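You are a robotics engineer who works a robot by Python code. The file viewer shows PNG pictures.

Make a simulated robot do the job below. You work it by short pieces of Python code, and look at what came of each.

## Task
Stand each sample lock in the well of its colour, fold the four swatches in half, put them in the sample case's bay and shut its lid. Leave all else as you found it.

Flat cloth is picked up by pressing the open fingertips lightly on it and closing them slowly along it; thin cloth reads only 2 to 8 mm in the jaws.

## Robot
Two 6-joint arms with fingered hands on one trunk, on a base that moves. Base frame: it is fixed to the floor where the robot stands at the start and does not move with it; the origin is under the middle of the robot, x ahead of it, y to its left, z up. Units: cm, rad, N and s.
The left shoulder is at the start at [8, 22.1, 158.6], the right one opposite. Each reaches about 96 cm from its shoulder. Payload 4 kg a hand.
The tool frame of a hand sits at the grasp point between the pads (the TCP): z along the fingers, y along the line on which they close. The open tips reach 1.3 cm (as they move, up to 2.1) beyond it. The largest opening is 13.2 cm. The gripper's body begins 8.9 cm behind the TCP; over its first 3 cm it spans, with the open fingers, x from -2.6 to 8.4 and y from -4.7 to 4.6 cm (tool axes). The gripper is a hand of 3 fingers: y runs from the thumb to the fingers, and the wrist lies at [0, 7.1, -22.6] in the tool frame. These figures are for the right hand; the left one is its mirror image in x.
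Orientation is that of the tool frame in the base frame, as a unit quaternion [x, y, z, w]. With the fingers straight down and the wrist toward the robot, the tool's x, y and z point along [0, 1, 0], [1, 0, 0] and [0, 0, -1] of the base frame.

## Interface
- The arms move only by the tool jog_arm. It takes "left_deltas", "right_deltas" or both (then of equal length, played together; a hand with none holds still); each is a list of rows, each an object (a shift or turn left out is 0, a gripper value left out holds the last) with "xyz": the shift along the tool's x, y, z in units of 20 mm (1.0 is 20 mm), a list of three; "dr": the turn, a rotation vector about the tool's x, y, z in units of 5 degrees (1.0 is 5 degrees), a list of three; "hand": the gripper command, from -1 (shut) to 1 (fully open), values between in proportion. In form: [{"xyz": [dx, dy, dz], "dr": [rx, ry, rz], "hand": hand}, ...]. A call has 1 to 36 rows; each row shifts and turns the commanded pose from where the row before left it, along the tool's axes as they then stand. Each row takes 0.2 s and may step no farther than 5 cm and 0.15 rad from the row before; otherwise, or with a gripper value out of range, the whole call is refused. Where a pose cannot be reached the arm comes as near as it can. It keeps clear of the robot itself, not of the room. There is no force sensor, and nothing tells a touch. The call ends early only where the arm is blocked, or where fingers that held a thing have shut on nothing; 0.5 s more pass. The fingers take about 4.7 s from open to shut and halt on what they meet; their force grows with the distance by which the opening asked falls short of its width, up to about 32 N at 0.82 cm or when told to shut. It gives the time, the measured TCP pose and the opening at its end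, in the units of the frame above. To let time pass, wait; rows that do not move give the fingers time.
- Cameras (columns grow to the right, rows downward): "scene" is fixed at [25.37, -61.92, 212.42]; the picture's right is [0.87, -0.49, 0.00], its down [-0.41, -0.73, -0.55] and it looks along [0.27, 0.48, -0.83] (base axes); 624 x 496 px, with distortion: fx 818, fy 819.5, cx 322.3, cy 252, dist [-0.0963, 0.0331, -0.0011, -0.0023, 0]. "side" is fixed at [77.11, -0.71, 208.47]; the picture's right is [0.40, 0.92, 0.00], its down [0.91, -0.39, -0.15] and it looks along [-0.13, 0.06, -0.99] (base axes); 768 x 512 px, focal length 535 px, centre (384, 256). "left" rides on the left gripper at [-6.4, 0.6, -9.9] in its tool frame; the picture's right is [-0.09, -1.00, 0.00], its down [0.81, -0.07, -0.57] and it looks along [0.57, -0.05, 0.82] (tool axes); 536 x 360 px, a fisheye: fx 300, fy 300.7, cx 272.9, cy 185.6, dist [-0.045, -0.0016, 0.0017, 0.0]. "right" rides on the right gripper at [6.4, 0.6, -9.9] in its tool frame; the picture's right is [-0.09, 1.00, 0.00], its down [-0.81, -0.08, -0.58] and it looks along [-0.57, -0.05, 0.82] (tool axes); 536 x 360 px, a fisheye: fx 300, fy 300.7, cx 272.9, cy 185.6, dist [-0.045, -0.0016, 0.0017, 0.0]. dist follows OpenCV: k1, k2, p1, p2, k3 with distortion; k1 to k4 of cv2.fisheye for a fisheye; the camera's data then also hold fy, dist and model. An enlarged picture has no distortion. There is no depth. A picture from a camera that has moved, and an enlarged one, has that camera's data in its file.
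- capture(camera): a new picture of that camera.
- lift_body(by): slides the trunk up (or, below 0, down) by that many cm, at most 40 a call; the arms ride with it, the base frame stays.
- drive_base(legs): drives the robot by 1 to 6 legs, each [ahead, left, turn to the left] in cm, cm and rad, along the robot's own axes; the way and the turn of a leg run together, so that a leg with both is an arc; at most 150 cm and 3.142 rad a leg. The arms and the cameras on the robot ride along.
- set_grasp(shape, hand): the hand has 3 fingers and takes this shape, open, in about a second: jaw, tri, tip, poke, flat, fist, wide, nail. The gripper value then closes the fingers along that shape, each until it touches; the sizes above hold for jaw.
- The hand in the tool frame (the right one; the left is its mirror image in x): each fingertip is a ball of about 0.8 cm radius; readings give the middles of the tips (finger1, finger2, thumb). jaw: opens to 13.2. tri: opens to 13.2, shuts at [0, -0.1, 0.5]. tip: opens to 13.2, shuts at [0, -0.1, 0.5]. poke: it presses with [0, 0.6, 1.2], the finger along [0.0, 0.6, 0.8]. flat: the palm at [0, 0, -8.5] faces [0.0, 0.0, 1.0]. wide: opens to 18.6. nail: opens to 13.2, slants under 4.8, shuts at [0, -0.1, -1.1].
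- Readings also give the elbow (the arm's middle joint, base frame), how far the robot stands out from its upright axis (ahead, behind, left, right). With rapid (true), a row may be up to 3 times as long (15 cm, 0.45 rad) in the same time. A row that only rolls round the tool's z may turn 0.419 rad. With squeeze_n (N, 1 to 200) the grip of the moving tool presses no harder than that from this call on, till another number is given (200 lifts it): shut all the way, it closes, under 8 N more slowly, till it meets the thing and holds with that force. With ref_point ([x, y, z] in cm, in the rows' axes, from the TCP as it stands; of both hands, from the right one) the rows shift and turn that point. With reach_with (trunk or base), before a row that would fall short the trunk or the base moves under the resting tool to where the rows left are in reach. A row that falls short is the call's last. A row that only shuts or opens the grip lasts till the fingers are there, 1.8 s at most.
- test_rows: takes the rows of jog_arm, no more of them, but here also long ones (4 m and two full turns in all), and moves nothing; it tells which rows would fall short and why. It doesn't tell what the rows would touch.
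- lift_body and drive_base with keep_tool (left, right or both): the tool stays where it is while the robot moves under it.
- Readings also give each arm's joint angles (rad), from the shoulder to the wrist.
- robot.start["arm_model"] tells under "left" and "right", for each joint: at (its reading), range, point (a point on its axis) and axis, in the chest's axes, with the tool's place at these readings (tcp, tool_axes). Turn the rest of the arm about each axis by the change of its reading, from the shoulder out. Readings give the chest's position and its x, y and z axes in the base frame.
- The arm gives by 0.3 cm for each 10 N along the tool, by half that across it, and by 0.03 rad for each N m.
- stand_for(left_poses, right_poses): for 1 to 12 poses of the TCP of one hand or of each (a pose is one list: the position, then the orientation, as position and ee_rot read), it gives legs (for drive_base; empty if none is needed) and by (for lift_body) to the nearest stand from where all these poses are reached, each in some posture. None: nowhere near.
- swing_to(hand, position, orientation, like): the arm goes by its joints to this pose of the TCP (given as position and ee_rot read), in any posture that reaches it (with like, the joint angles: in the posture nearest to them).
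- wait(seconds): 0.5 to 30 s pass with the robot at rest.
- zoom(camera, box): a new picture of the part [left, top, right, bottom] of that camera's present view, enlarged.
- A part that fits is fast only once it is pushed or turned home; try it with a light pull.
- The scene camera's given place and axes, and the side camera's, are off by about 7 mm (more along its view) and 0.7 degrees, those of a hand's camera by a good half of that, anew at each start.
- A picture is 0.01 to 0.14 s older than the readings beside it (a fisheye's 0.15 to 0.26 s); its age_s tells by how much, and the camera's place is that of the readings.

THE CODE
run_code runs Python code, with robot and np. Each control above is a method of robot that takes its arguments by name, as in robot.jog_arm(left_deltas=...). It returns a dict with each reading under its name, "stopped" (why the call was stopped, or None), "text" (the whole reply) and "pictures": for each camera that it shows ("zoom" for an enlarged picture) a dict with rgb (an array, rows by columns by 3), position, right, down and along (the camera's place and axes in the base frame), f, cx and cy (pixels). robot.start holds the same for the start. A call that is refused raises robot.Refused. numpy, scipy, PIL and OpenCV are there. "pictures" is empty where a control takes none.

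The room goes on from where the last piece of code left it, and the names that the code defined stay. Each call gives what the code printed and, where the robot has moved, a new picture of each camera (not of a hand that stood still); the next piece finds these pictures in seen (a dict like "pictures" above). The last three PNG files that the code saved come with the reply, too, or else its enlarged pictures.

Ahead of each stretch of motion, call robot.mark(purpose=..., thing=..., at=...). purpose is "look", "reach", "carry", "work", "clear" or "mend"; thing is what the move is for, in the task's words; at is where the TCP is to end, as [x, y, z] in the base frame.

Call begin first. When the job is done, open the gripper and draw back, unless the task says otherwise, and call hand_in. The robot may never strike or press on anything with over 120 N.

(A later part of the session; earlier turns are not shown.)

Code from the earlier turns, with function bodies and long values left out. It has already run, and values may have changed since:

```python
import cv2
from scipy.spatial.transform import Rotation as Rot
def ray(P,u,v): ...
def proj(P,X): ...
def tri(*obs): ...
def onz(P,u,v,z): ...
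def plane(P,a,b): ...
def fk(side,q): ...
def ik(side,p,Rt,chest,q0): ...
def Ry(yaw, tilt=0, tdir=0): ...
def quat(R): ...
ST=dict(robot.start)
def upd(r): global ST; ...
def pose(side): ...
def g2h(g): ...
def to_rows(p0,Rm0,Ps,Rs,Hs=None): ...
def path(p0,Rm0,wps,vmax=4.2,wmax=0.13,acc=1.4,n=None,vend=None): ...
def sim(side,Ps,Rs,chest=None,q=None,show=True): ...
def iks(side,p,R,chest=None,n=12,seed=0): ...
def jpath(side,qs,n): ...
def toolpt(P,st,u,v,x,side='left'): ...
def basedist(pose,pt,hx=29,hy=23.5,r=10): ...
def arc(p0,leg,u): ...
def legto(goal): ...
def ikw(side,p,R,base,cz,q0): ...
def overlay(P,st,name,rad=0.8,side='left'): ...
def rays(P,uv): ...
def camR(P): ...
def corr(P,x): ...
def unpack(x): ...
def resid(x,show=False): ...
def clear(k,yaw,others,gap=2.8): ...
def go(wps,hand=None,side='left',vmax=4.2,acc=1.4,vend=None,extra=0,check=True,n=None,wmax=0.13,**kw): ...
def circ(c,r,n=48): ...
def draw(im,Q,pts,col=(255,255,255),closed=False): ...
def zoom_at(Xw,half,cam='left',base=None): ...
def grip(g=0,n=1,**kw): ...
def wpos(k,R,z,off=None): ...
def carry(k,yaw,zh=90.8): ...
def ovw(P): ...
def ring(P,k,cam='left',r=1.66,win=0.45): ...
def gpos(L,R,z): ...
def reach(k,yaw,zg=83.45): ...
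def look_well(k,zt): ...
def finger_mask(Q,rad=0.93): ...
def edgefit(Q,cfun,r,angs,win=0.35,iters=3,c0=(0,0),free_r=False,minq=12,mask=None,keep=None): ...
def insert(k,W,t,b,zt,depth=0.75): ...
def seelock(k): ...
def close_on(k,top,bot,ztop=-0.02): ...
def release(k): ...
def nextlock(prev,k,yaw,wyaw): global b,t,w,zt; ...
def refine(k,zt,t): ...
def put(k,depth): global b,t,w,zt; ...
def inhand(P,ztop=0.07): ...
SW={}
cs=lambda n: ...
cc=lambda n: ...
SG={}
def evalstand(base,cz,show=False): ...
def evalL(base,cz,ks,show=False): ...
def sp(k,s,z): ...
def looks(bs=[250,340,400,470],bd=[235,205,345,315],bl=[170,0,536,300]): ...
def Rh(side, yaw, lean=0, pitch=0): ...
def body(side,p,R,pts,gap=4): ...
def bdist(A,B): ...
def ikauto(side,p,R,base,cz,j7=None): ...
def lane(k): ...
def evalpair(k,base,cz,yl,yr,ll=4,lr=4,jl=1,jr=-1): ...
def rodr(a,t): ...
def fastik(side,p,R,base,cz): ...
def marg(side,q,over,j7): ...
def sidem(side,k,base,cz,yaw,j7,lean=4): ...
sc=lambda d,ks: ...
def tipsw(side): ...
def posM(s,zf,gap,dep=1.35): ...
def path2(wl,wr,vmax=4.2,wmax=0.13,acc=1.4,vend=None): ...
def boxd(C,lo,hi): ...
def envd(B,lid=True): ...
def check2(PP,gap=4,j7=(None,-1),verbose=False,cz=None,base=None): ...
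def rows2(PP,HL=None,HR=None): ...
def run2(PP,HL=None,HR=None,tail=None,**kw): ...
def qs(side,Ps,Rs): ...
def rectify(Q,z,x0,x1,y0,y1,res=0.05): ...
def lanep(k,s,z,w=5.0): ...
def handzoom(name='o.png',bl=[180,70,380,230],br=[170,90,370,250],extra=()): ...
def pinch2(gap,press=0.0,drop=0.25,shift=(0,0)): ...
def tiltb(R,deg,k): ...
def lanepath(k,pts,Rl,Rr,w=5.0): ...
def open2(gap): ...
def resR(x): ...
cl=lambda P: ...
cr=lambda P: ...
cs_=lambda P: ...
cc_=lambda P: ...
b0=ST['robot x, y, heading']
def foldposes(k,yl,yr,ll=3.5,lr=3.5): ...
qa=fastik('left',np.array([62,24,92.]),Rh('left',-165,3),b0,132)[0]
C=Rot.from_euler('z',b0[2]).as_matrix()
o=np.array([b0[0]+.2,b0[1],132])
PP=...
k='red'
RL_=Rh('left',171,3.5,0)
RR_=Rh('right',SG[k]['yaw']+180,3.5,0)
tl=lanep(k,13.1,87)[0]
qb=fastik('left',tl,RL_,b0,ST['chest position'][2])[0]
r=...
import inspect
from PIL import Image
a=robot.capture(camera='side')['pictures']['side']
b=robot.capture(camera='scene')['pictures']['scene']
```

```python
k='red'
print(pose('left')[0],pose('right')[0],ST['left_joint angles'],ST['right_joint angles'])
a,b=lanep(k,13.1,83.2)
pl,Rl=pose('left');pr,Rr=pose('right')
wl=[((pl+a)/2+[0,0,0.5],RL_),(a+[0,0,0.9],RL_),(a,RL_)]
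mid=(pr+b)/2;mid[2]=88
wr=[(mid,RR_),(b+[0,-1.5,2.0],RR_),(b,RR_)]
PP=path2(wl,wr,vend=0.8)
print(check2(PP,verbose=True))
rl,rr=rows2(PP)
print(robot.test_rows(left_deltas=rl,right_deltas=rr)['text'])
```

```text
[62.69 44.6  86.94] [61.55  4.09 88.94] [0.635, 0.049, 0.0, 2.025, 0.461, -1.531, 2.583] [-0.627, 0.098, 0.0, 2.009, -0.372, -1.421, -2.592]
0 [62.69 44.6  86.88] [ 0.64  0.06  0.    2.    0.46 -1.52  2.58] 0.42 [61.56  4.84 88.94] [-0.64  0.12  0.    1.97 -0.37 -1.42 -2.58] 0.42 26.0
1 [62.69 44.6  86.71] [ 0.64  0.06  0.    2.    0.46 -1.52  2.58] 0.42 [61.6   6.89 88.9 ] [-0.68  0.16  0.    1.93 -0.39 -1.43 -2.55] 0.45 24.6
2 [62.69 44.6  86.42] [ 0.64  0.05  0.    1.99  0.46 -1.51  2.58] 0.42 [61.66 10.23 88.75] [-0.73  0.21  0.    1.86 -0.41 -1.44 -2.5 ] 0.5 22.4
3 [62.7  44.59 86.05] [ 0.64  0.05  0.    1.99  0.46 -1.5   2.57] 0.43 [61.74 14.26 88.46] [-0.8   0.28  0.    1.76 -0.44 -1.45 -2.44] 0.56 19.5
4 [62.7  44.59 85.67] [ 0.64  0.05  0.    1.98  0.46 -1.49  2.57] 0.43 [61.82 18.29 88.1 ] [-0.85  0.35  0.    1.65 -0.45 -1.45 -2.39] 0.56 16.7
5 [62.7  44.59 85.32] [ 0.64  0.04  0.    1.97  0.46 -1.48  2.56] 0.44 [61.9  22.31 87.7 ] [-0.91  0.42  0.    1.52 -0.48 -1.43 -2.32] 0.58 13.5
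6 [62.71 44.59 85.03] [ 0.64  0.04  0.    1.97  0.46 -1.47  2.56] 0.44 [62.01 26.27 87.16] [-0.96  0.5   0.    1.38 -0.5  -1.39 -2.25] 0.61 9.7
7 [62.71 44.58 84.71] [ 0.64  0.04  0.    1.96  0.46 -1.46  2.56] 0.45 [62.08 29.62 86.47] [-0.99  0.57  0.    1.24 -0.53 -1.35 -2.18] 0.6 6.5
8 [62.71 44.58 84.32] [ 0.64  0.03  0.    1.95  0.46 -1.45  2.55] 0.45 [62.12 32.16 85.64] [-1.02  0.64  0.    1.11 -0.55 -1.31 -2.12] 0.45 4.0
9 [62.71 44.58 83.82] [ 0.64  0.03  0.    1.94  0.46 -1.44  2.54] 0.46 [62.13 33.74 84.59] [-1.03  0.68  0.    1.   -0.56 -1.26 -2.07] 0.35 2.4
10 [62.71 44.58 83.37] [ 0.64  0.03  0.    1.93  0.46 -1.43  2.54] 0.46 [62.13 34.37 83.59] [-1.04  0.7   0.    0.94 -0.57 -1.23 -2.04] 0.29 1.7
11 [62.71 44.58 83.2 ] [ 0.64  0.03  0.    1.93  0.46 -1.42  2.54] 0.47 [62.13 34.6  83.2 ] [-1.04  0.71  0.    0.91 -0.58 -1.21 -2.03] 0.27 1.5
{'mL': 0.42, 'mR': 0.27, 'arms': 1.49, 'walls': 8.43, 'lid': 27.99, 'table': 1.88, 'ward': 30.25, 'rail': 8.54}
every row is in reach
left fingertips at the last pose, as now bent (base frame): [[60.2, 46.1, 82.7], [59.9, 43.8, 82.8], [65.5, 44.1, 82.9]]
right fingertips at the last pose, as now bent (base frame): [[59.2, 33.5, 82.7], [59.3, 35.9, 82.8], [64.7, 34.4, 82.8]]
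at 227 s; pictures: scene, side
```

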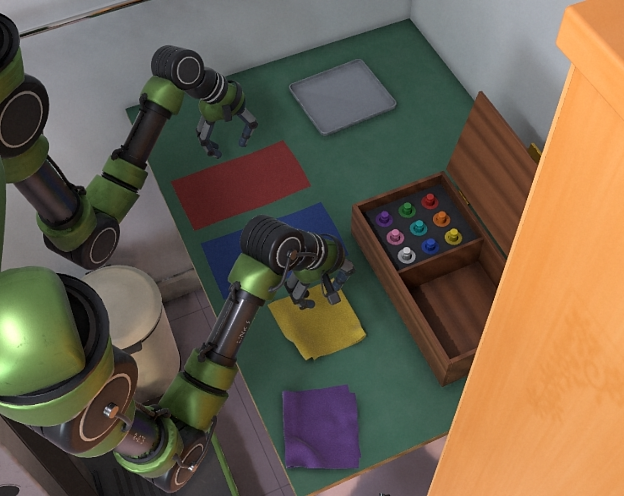

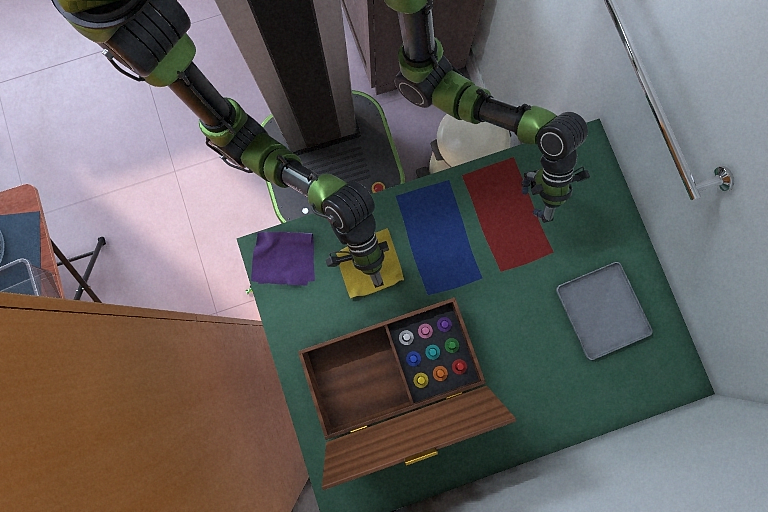

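```python
robot.mark(purpose="reach",thing="red swatch",at=[62.4,39.6,81.5])
r=run2(PP,HL=3.9,HR=3.9)
L=handzoom(extra=[('side',[440,130,600,290])])
```

```text
left [62.72 44.57 83.27] err [ 0.01 -0.01  0.07] ang 0.002 gap 3.93 [[-1.18, 2.69, 0.47], [1.19, 2.88, 0.48], [0.02, -2.78, 0.35]]
right [61.96 34.53 83.17] err [-0.17 -0.07 -0.03] ang 0.007 gap 3.91 [[1.22, 2.71, 0.48], [-1.19, 2.68, 0.49], [0.01, -2.77, 0.26]]
rows 12 t 230.5 stopped None
at 230 s; pictures: scene, right, left, side, o.png
```

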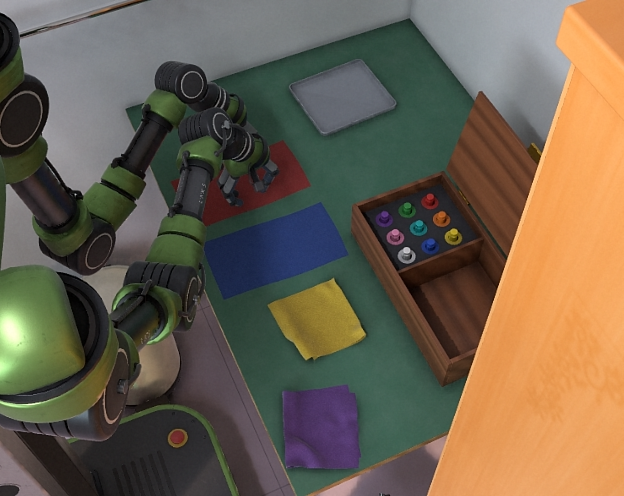

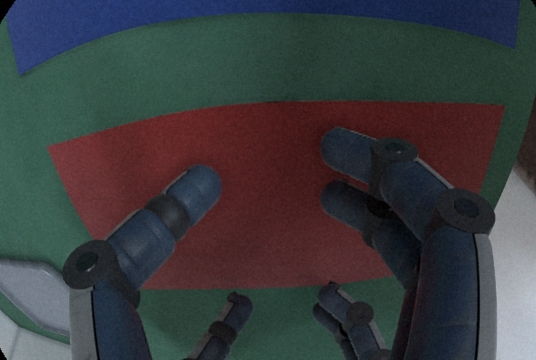

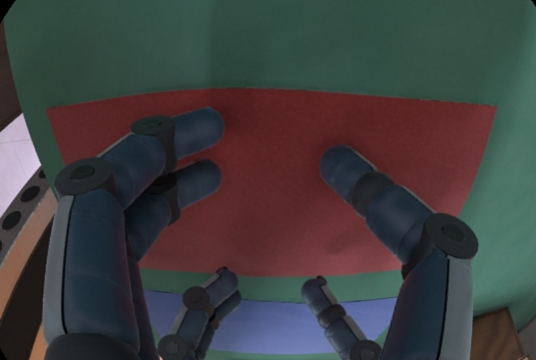

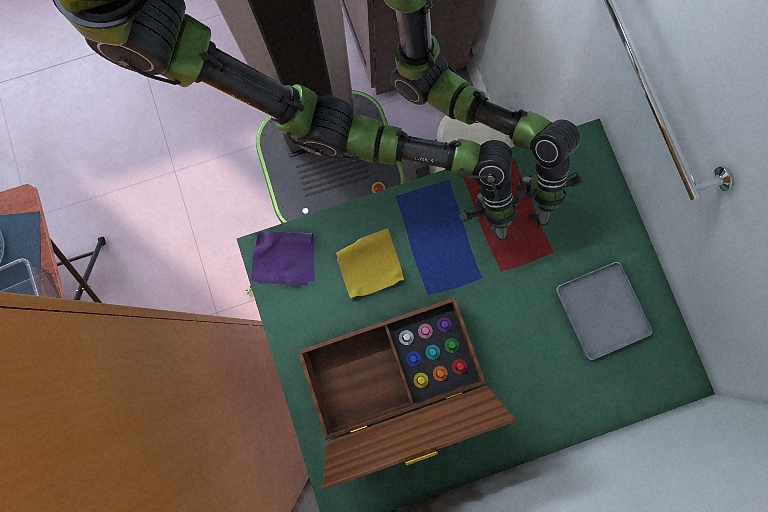

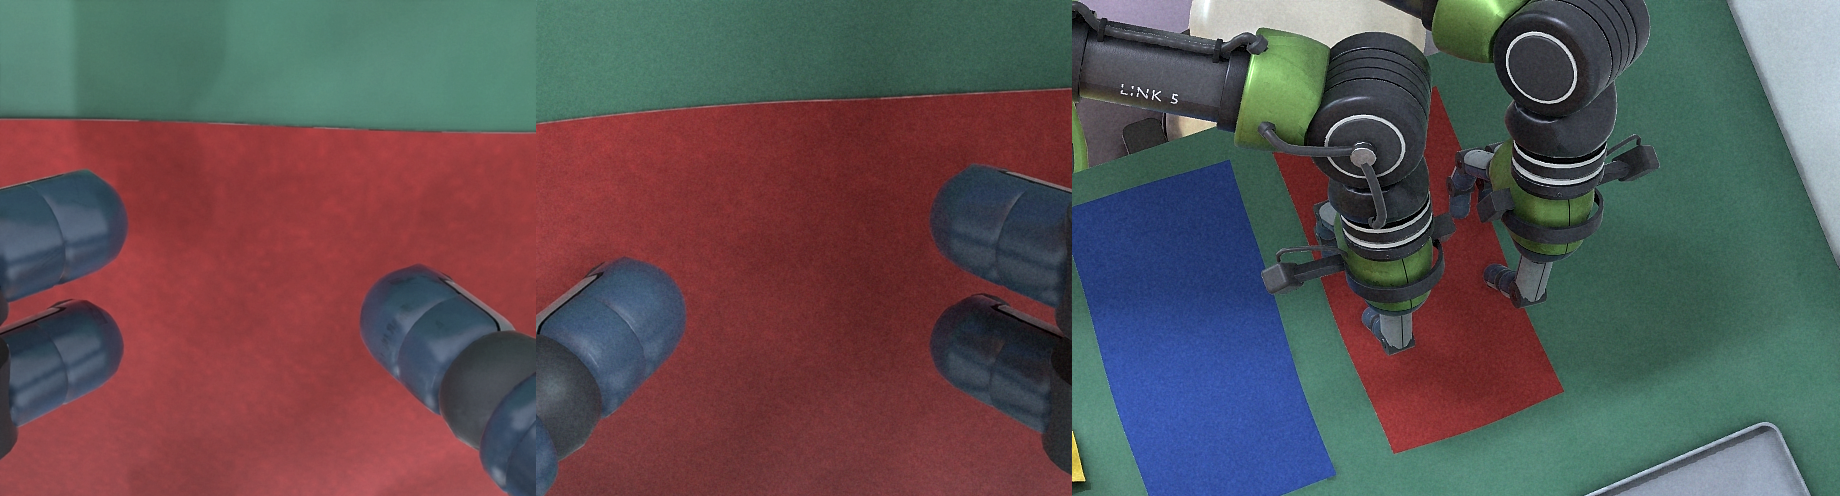

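```python
PL=cl(seen['left']);PR=cr(seen['right'])
cs=[onz(PL,47,109,80.0),onz(PL,497,106,80.0),onz(PR,504,104,80.0),onz(PR,49,147,80.0)] if len(inspect.signature(onz).parameters)==4 else None
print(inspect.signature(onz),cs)
print(SW['red'])
```

```text
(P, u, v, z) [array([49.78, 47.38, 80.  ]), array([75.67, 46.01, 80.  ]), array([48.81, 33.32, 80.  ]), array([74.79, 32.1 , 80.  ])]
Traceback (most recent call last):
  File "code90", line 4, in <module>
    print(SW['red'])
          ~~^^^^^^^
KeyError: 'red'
at 230 s; pictures: none, as the robot has not moved
```

```python
pl,Rl=pose('left');pr,Rr=pose('right')
PP=path2([(np.r_[pl[:2],81.45],RL_)],[(np.r_[62.05,34.55,81.43],RR_)],acc=0.9,vend=0.35)
r=run2(PP,HL=3.9,HR=3.9)
L=handzoom()
```

```text
left [62.65 44.55 81.51] err [-0.07 -0.02  0.06] ang 0.002 gap 3.94 [[-1.18, 2.69, 0.47], [1.19, 2.88, 0.48], [0.02, -2.78, 0.35]]
right [62.07 34.56 81.52] err [0.02 0.01 0.09] ang 0.004 gap 3.92 [[1.16, 2.78, 0.44], [-1.19, 2.68, 0.49], [0.01, -2.77, 0.26]]
rows 4 t 231.7 stopped None
at 232 s; pictures: scene, right, left, side, o.png
```

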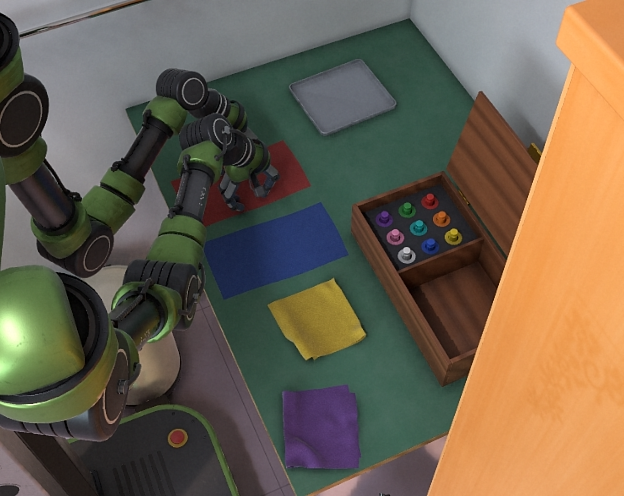

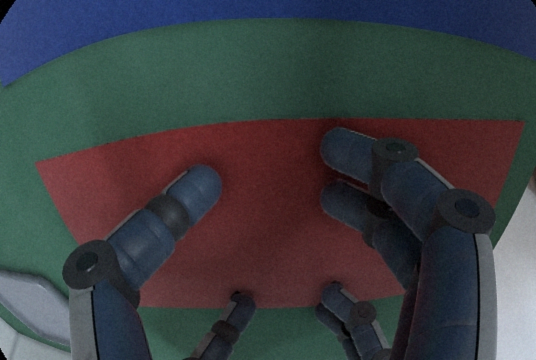

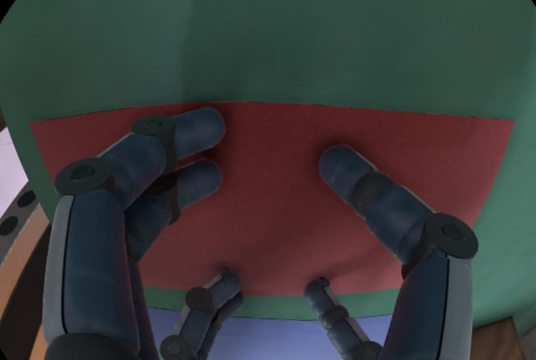

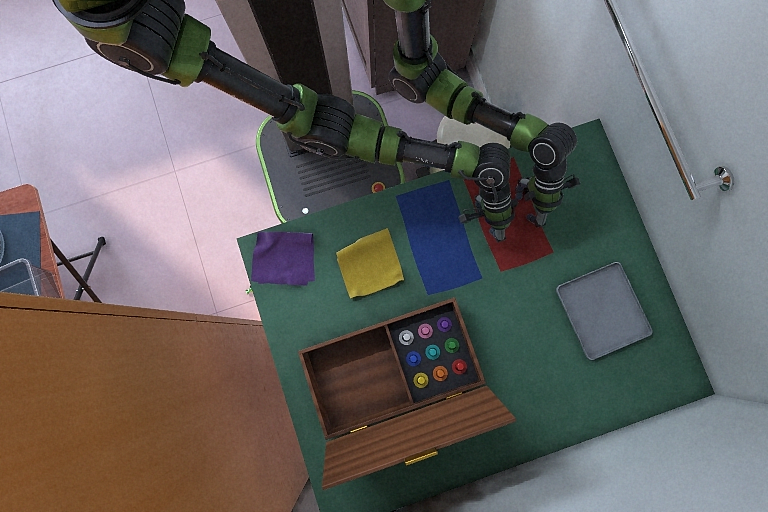

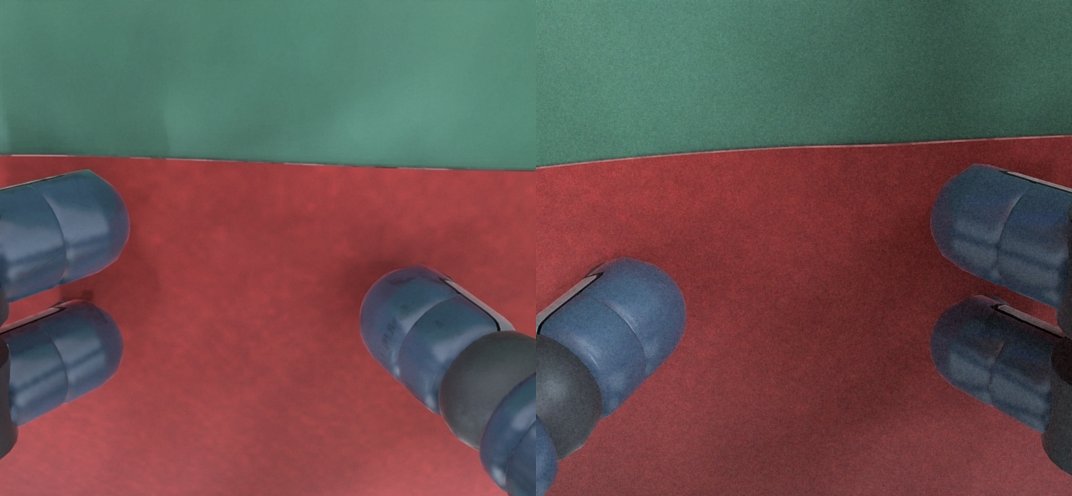

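```python
robot.mark(purpose="work",thing="red swatch",at=[62.4,39.6,81.3])
r=pinch2(3.9,press=0.12,drop=0.22)
L=handzoom()
```

```text
left [62.64, 44.58, 81.35] 0.0 [[-1.16, 1.09, 0.19], [1.24, 0.07, 0.55], [-0.03, 0.2, 0.11]]
right [61.94, 34.58, 81.4] 0.0 [[1.16, 1.34, 0.17], [-1.23, 0.44, 0.49], [-0.03, 0.49, 0.12]]
236.2 None
at 236 s; pictures: scene, right, left, side, o.png
```

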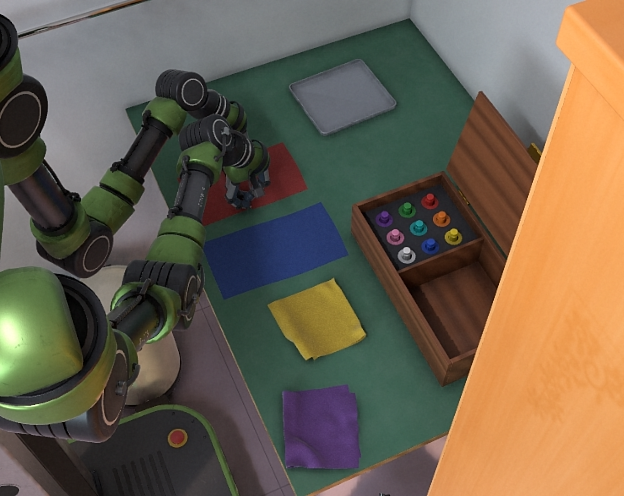

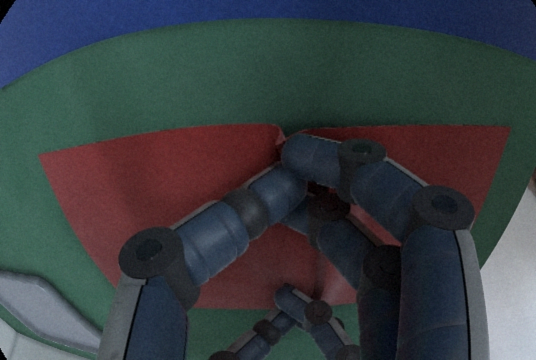

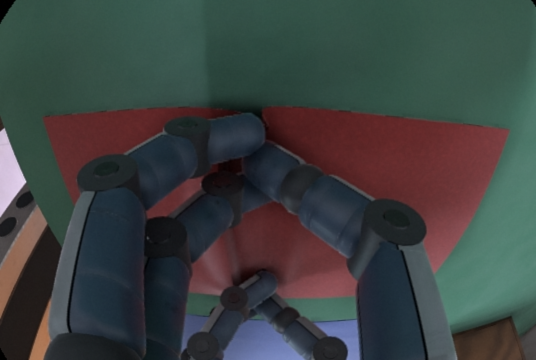

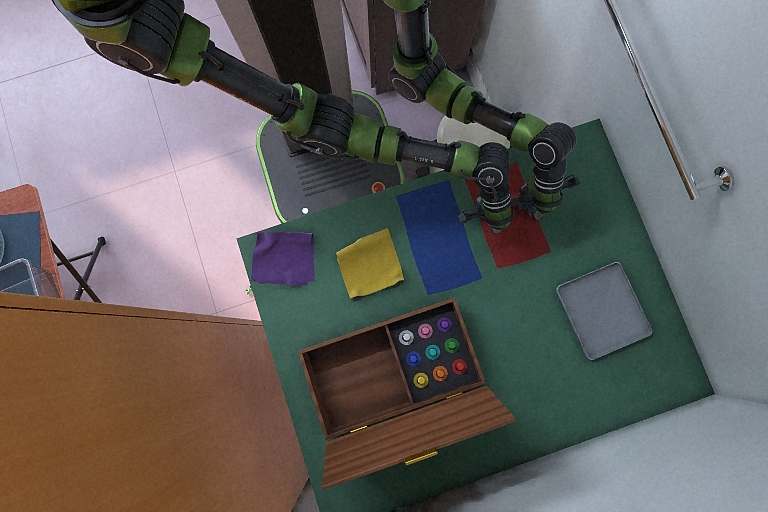

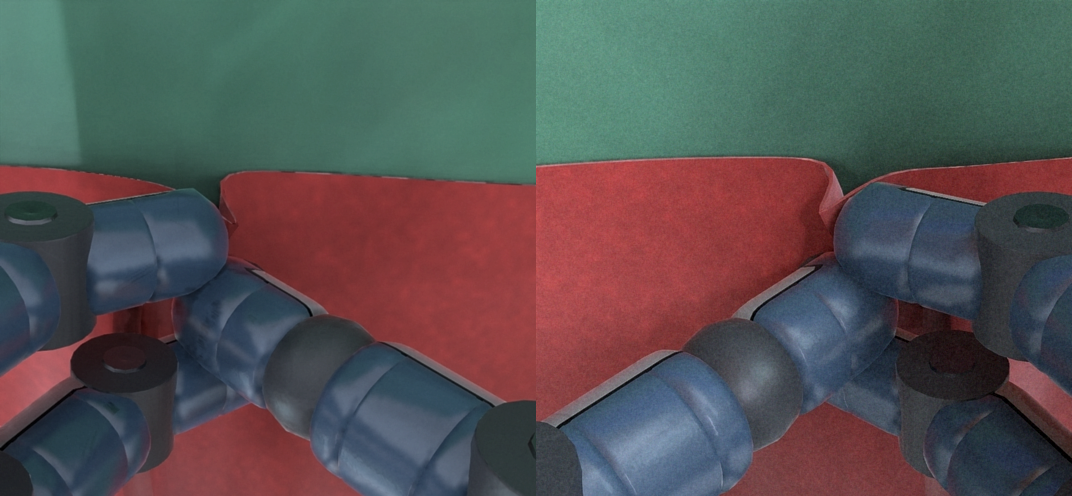

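```python
robot.mark(purpose="work",thing="red swatch",at=[62.3,39.6,85.6])
pl,Rl=pose('left');pr,Rr=pose('right')
PP=path2([(pl+[0,0,4.2],RL_)],[(pr+[0,0,4.2],RR_)],acc=0.7,vend=1.0,vmax=2.2)
r=run2(PP)
L=handzoom(extra=[('scene',[170,110,330,240])])
```

```text
left [62.71 44.55 85.26] err [ 0.07 -0.03 -0.29] ang 0.002 gap 0.0 [[-1.18, 1.26, 0.14], [1.22, 0.12, 0.37], [0.02, 0.16, 0.0]]
right [62.04 34.57 85.33] err [ 0.1  -0.01 -0.27] ang 0.004 gap 0.0 [[1.16, 1.34, 0.17], [-1.23, 0.27, 0.52], [0.04, 0.26, -0.02]]
rows 5 t 237.8 stopped None
at 238 s; pictures: scene, right, left, side, o.png
```

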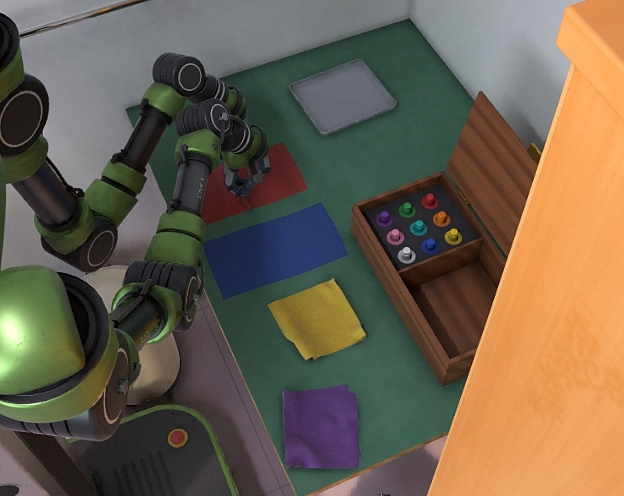

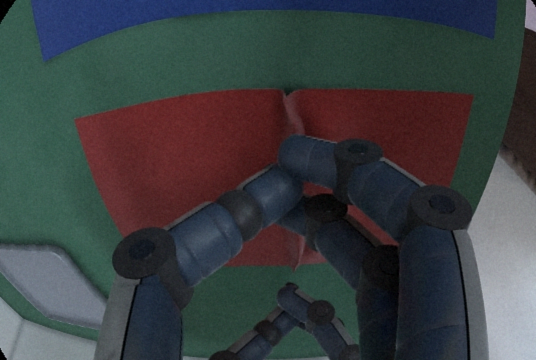

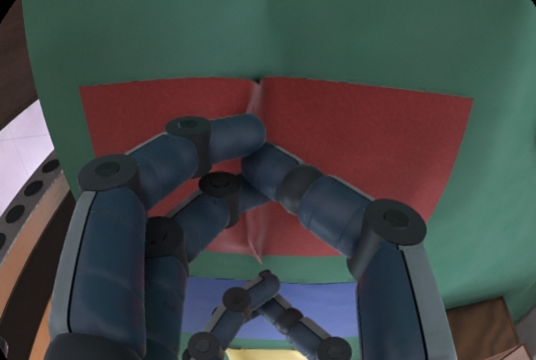

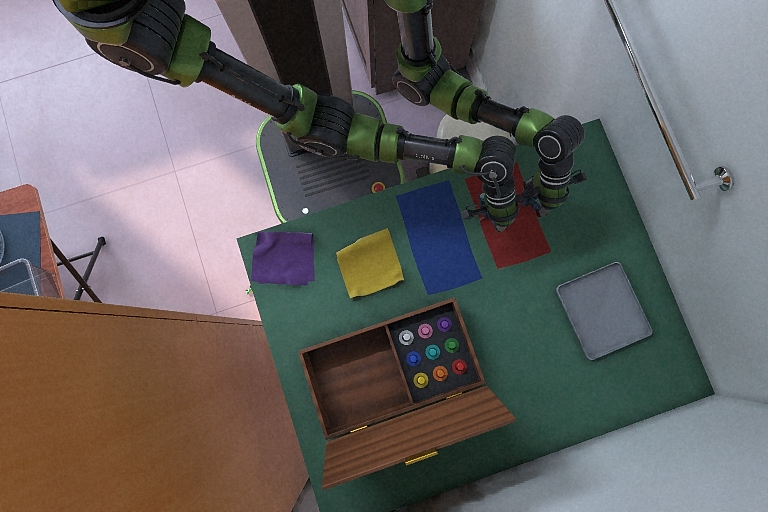

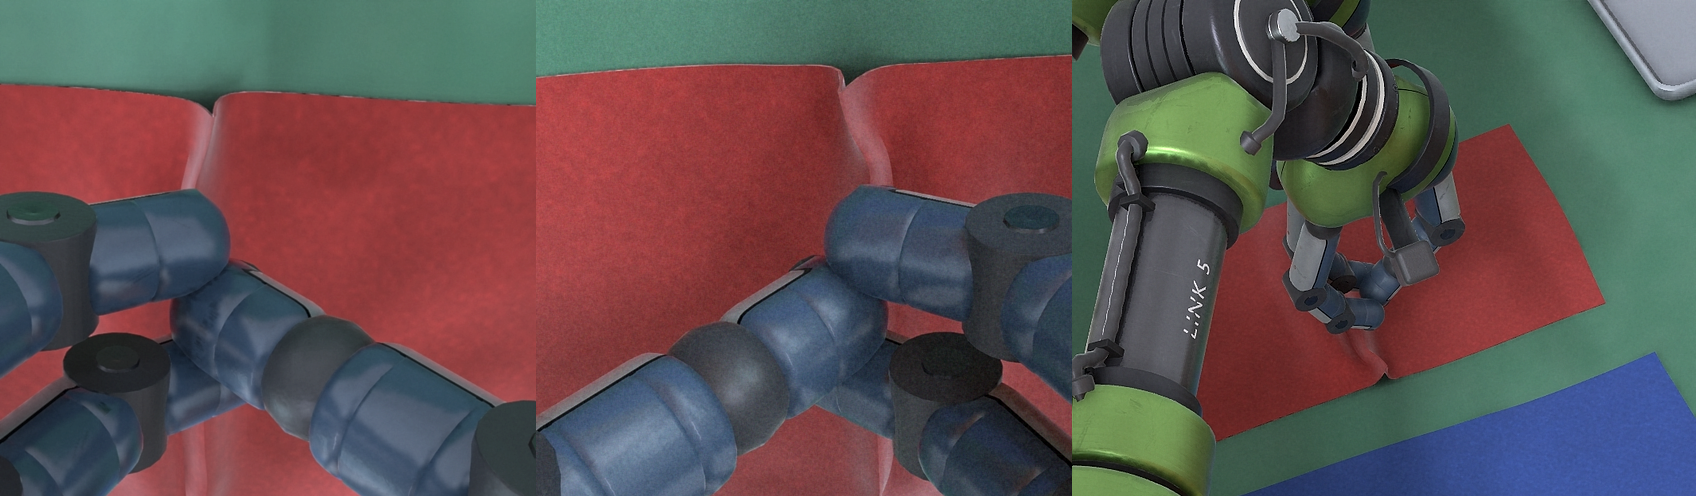

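```python
PL=cl(seen['left']);PR=cr(seen['right'])
c2=[onz(PL,80,86,80.0),onz(PL,473,98,80.0),onz(PR,473,95,80.0),onz(PR,76,119,80.0)]
for a,b in zip(cs,c2): print(a,b,b-a)
def ridge():
    za=robot.zoom(camera='left',box=[215,55,305,145])['pictures']['zoom'];zb=robot.zoom(camera='right',box=[245,215,345,315])['pictures']['zoom']
    zc=robot.zoom(camera='right',box=[245,60,335,150])['pictures']['zoom'];zd=robot.zoom(camera='left',box=[210,210,310,310])['pictures']['zoom']
    print([z['rgb'].shape for z in (za,zb,zc,zd)])
    Image.fromarray(np.vstack([np.hstack([cv2.convertScaleAbs(x['rgb'],alpha=1.5) for x in p]) for p in ((za,zb),(zc,zd))])).save('o.png');return za,zb,zc,zd
Z=ridge()
```

```text
[49.78 47.38 80.  ] [51.31 47.62 80.  ] [1.53 0.23 0.  ]
[75.67 46.01 80.  ] [75.19 45.52 80.  ] [-0.48 -0.49  0.  ]
[48.81 33.32 80.  ] [49.84 33.72 80.  ] [1.02 0.4  0.  ]
[74.79 32.1  80.  ] [73.8 31.7 80. ] [-0.98 -0.4   0.  ]
[(536, 536, 3), (536, 536, 3), (536, 536, 3), (536, 536, 3)]
at 238 s; pictures: o.png
```

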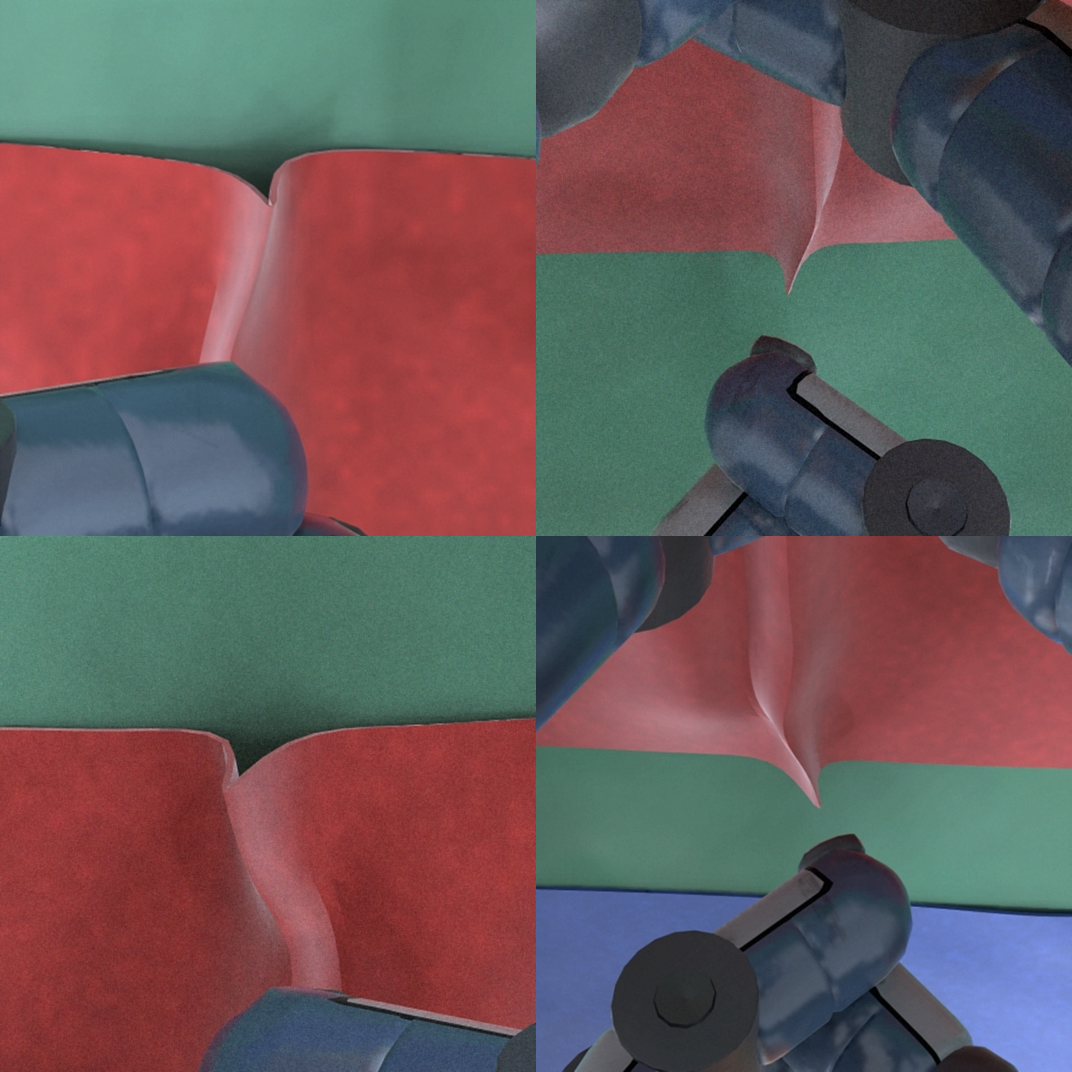

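```python
za,zb,zc,zd=Z
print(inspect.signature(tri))
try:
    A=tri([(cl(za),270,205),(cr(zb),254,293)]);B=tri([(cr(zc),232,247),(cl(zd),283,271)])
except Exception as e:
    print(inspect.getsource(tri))
print(A,B)
print((c2[0]+c2[1])/2,(c2[2]+c2[3])/2)
```

```text
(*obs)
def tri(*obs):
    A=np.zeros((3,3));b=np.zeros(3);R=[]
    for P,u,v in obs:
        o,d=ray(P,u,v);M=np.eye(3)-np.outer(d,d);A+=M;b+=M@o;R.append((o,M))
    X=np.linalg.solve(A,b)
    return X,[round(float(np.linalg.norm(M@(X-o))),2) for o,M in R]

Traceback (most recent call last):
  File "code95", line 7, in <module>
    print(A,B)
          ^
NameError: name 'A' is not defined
at 238 s; pictures: none, as the robot has not moved
```

```python
A=tri((cl(za),270,205),(cr(zb),254,293));B=tri((cr(zc),232,247),(cl(zd),283,271))
print(A,B)
print((c2[0]+c2[1])/2,(c2[2]+c2[3])/2)
print(pose('left')[0],pose('right')[0])
```

```text
(array([62.18, 46.35, 81.17]), [0.01, 0.01]) (array([61.18, 32.71, 81.26]), [0.01, 0.01])
[63.25 46.57 80.  ] [61.82 32.71 80.  ]
[62.71 44.55 85.26] [62.04 34.57 85.33]
at 238 s; pictures: none, as the robot has not moved
```

```python
robot.mark(purpose="mend",thing="red swatch",at=[62.5,39.6,81.3])
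pl,Rl=pose('left');pr,Rr=pose('right')
PP=path2([(np.r_[62.97,44.55,83.0],RL_),(np.r_[63.0,44.55,81.33],RL_)],[(np.r_[62.02,34.57,83.0],RR_),(np.r_[62.02,34.57,81.28],RR_)],acc=0.5,vend=0.35,vmax=1.2)
rl,rr=rows2(PP,3.8,3.8)
h=[{'hand':g2h(3.8)}]
r=upd(robot.jog_arm(left_deltas=h+rl,right_deltas=h+rr))
for side in ('left','right'): print(side,ST[side+'_position'],ST[side+'_finger_gap'],ST[side+'_fingertips'])
print(r['stopped'])
L=handzoom()
```

```text
left [62.95, 44.55, 81.49] 3.95 [[-1.17, 2.68, 0.49], [1.15, 2.69, 0.41], [-0.01, -2.88, 0.43]]
right [61.99, 34.59, 81.48] 3.84 [[1.24, 2.71, 0.44], [-1.17, 2.75, 0.6], [0.03, -2.82, 0.37]]
None
at 241 s; pictures: scene, right, left, side, o.png
```

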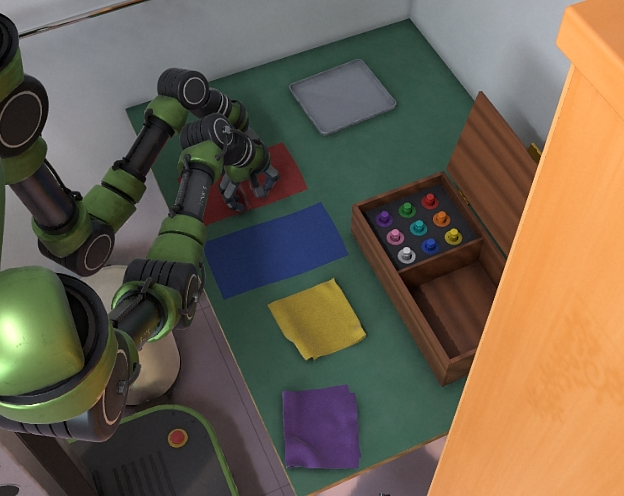

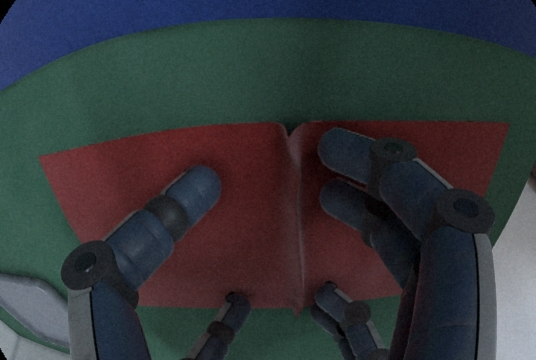

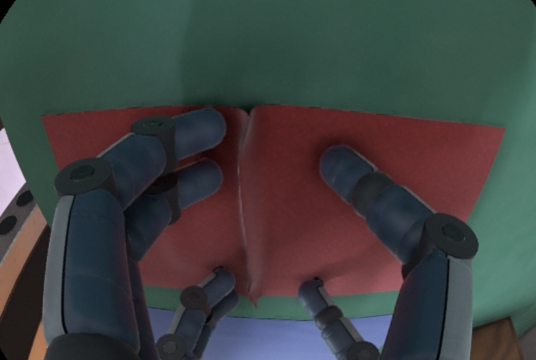

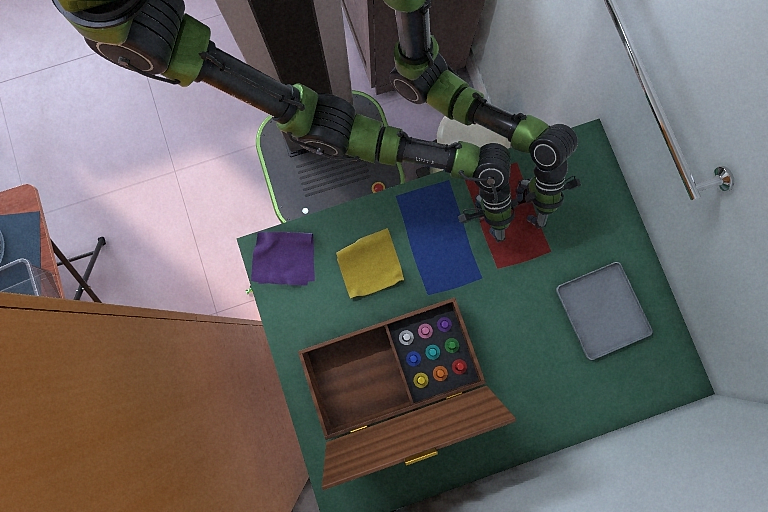

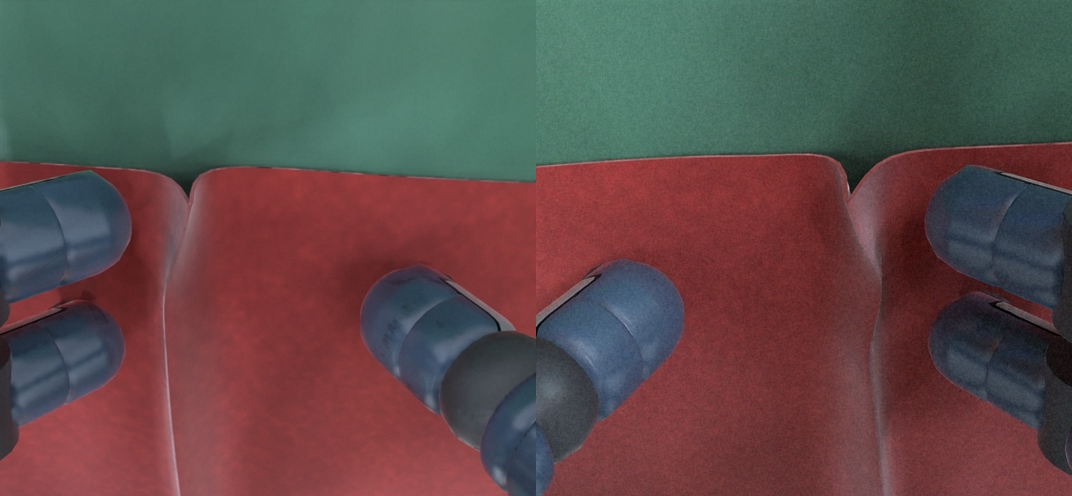

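```python
def pinch3(gap,press=0.0,drop=0.3,sq=20,sides=('left','right')):
    n=int(np.ceil(gap/0.55))+1;f=np.arange(1,n+1)/n;dz=press+drop*f
    kw={}
    for side in sides:
        R=pose(side)[1]
        Ps=[np.array([0,0,-d]) for d in dz];H=[-1]*n
        if press: Ps=[np.array([0,0,-press])]+Ps;H=[None]+H
        kw[side+'_deltas']=to_rows(np.zeros(3),R,Ps,[R]*len(Ps),H)+[{'hand':-1}]
    r=upd(robot.jog_arm(squeeze_n=sq,**kw))
    for side in sides: print(side,ST[side+'_position'],ST[side+'_finger_gap'],ST[side+'_fingertips'])
    print(ST['clock'],r['stopped']);return r
r=pinch3(3.9,press=0.0,drop=0.25)
L=handzoom()
```

```text
left [62.83, 44.58, 81.5] 0.0 [[-1.17, 1.21, 0.18], [1.21, 0.28, 0.62], [-0.04, 0.11, 0.08]]
right [61.92, 34.7, 81.42] 0.03 [[1.22, 1.52, 0.32], [-1.23, 0.42, 0.5], [-0.01, 0.3, -0.04]]
244.7 None
at 245 s; pictures: scene, right, left, side, o.png
```

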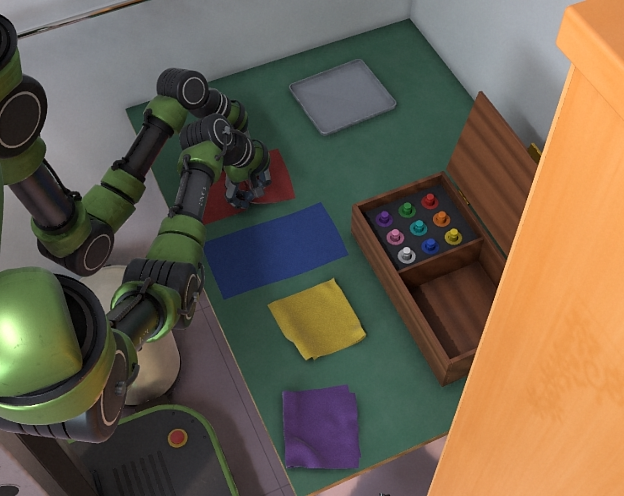

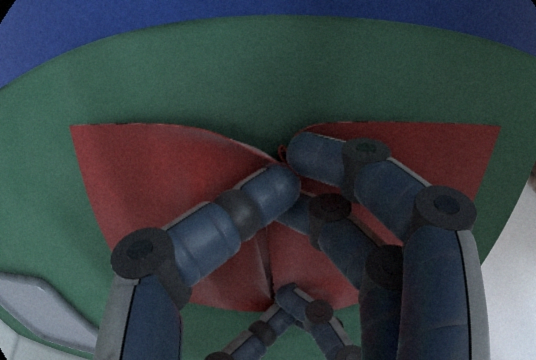

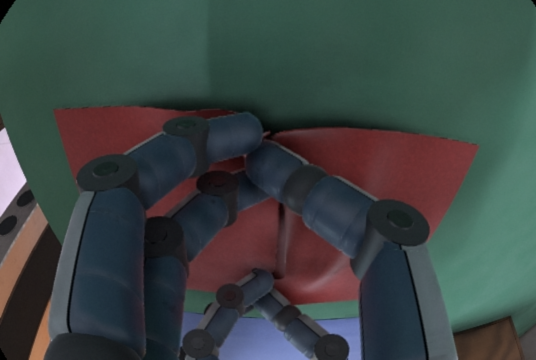

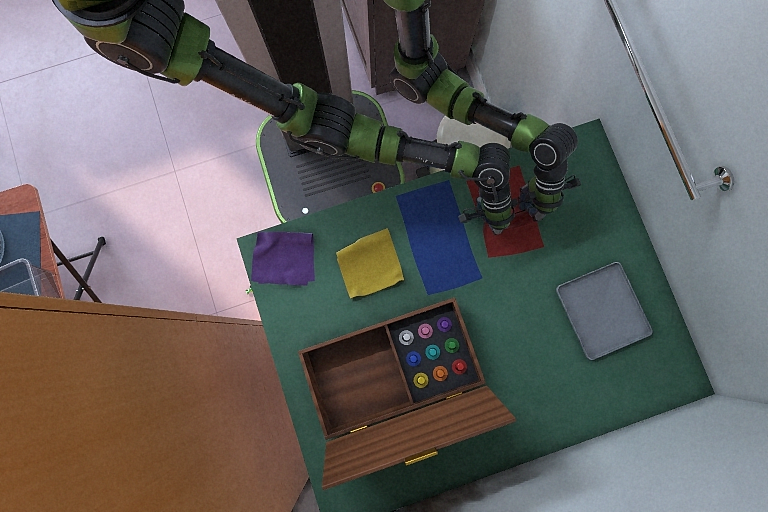

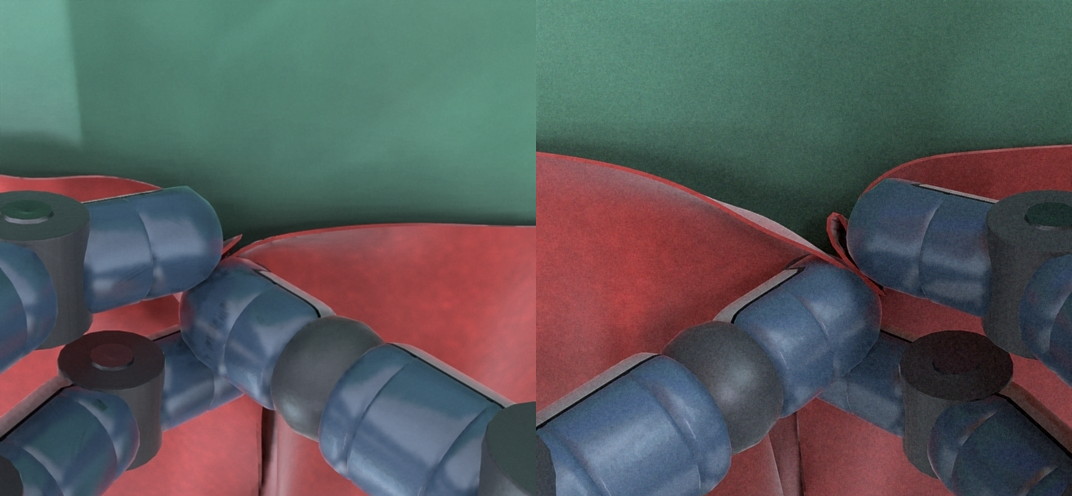

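```python
PL=cl(seen['left']);PR=cr(seen['right'])
c3=[onz(PL,54,110,80.0),onz(PL,478,146,80.0),onz(PR,500,127,80.0),onz(PR,71,125,80.0)]
for a,b in zip(c2,c3): print(a,b,b-a)
robot.mark(purpose="work",thing="red swatch",at=[62.3,39.6,85.6])
pl,Rl=pose('left');pr,Rr=pose('right')
PP=path2([(pl+[0,0,4.3],RL_)],[(pr+[0,0,4.3],RR_)],acc=0.6,vend=1.0,vmax=2.0)
r=run2(PP)
L=handzoom(extra=[('scene',[170,110,330,240])])
```

```text
[51.31 47.62 80.  ] [52.24 47.75 80.  ] [0.93 0.13 0.  ]
[75.19 45.52 80.  ] [73.46 44.35 80.  ] [-1.73 -1.17  0.  ]
[49.84 33.72 80.  ] [50.46 33.99 80.  ] [0.63 0.28 0.  ]
[73.8 31.7 80. ] [70.49 30.83 80.  ] [-3.31 -0.87  0.  ]
left [63.   44.54 85.34] err [ 0.17 -0.04 -0.46] ang 0.002 gap 0.0 [[-1.17, 1.21, 0.18], [1.25, 0.18, 0.56], [-0.04, 0.11, 0.08]]
right [62.01 34.61 85.3 ] err [ 0.09 -0.09 -0.42] ang 0.005 gap 0.0 [[1.22, 1.52, 0.32], [-1.17, 0.28, 0.45], [-0.01, 0.3, -0.04]]
rows 5 t 246.2 stopped None
at 247 s; pictures: scene, right, left, side, o.png
```

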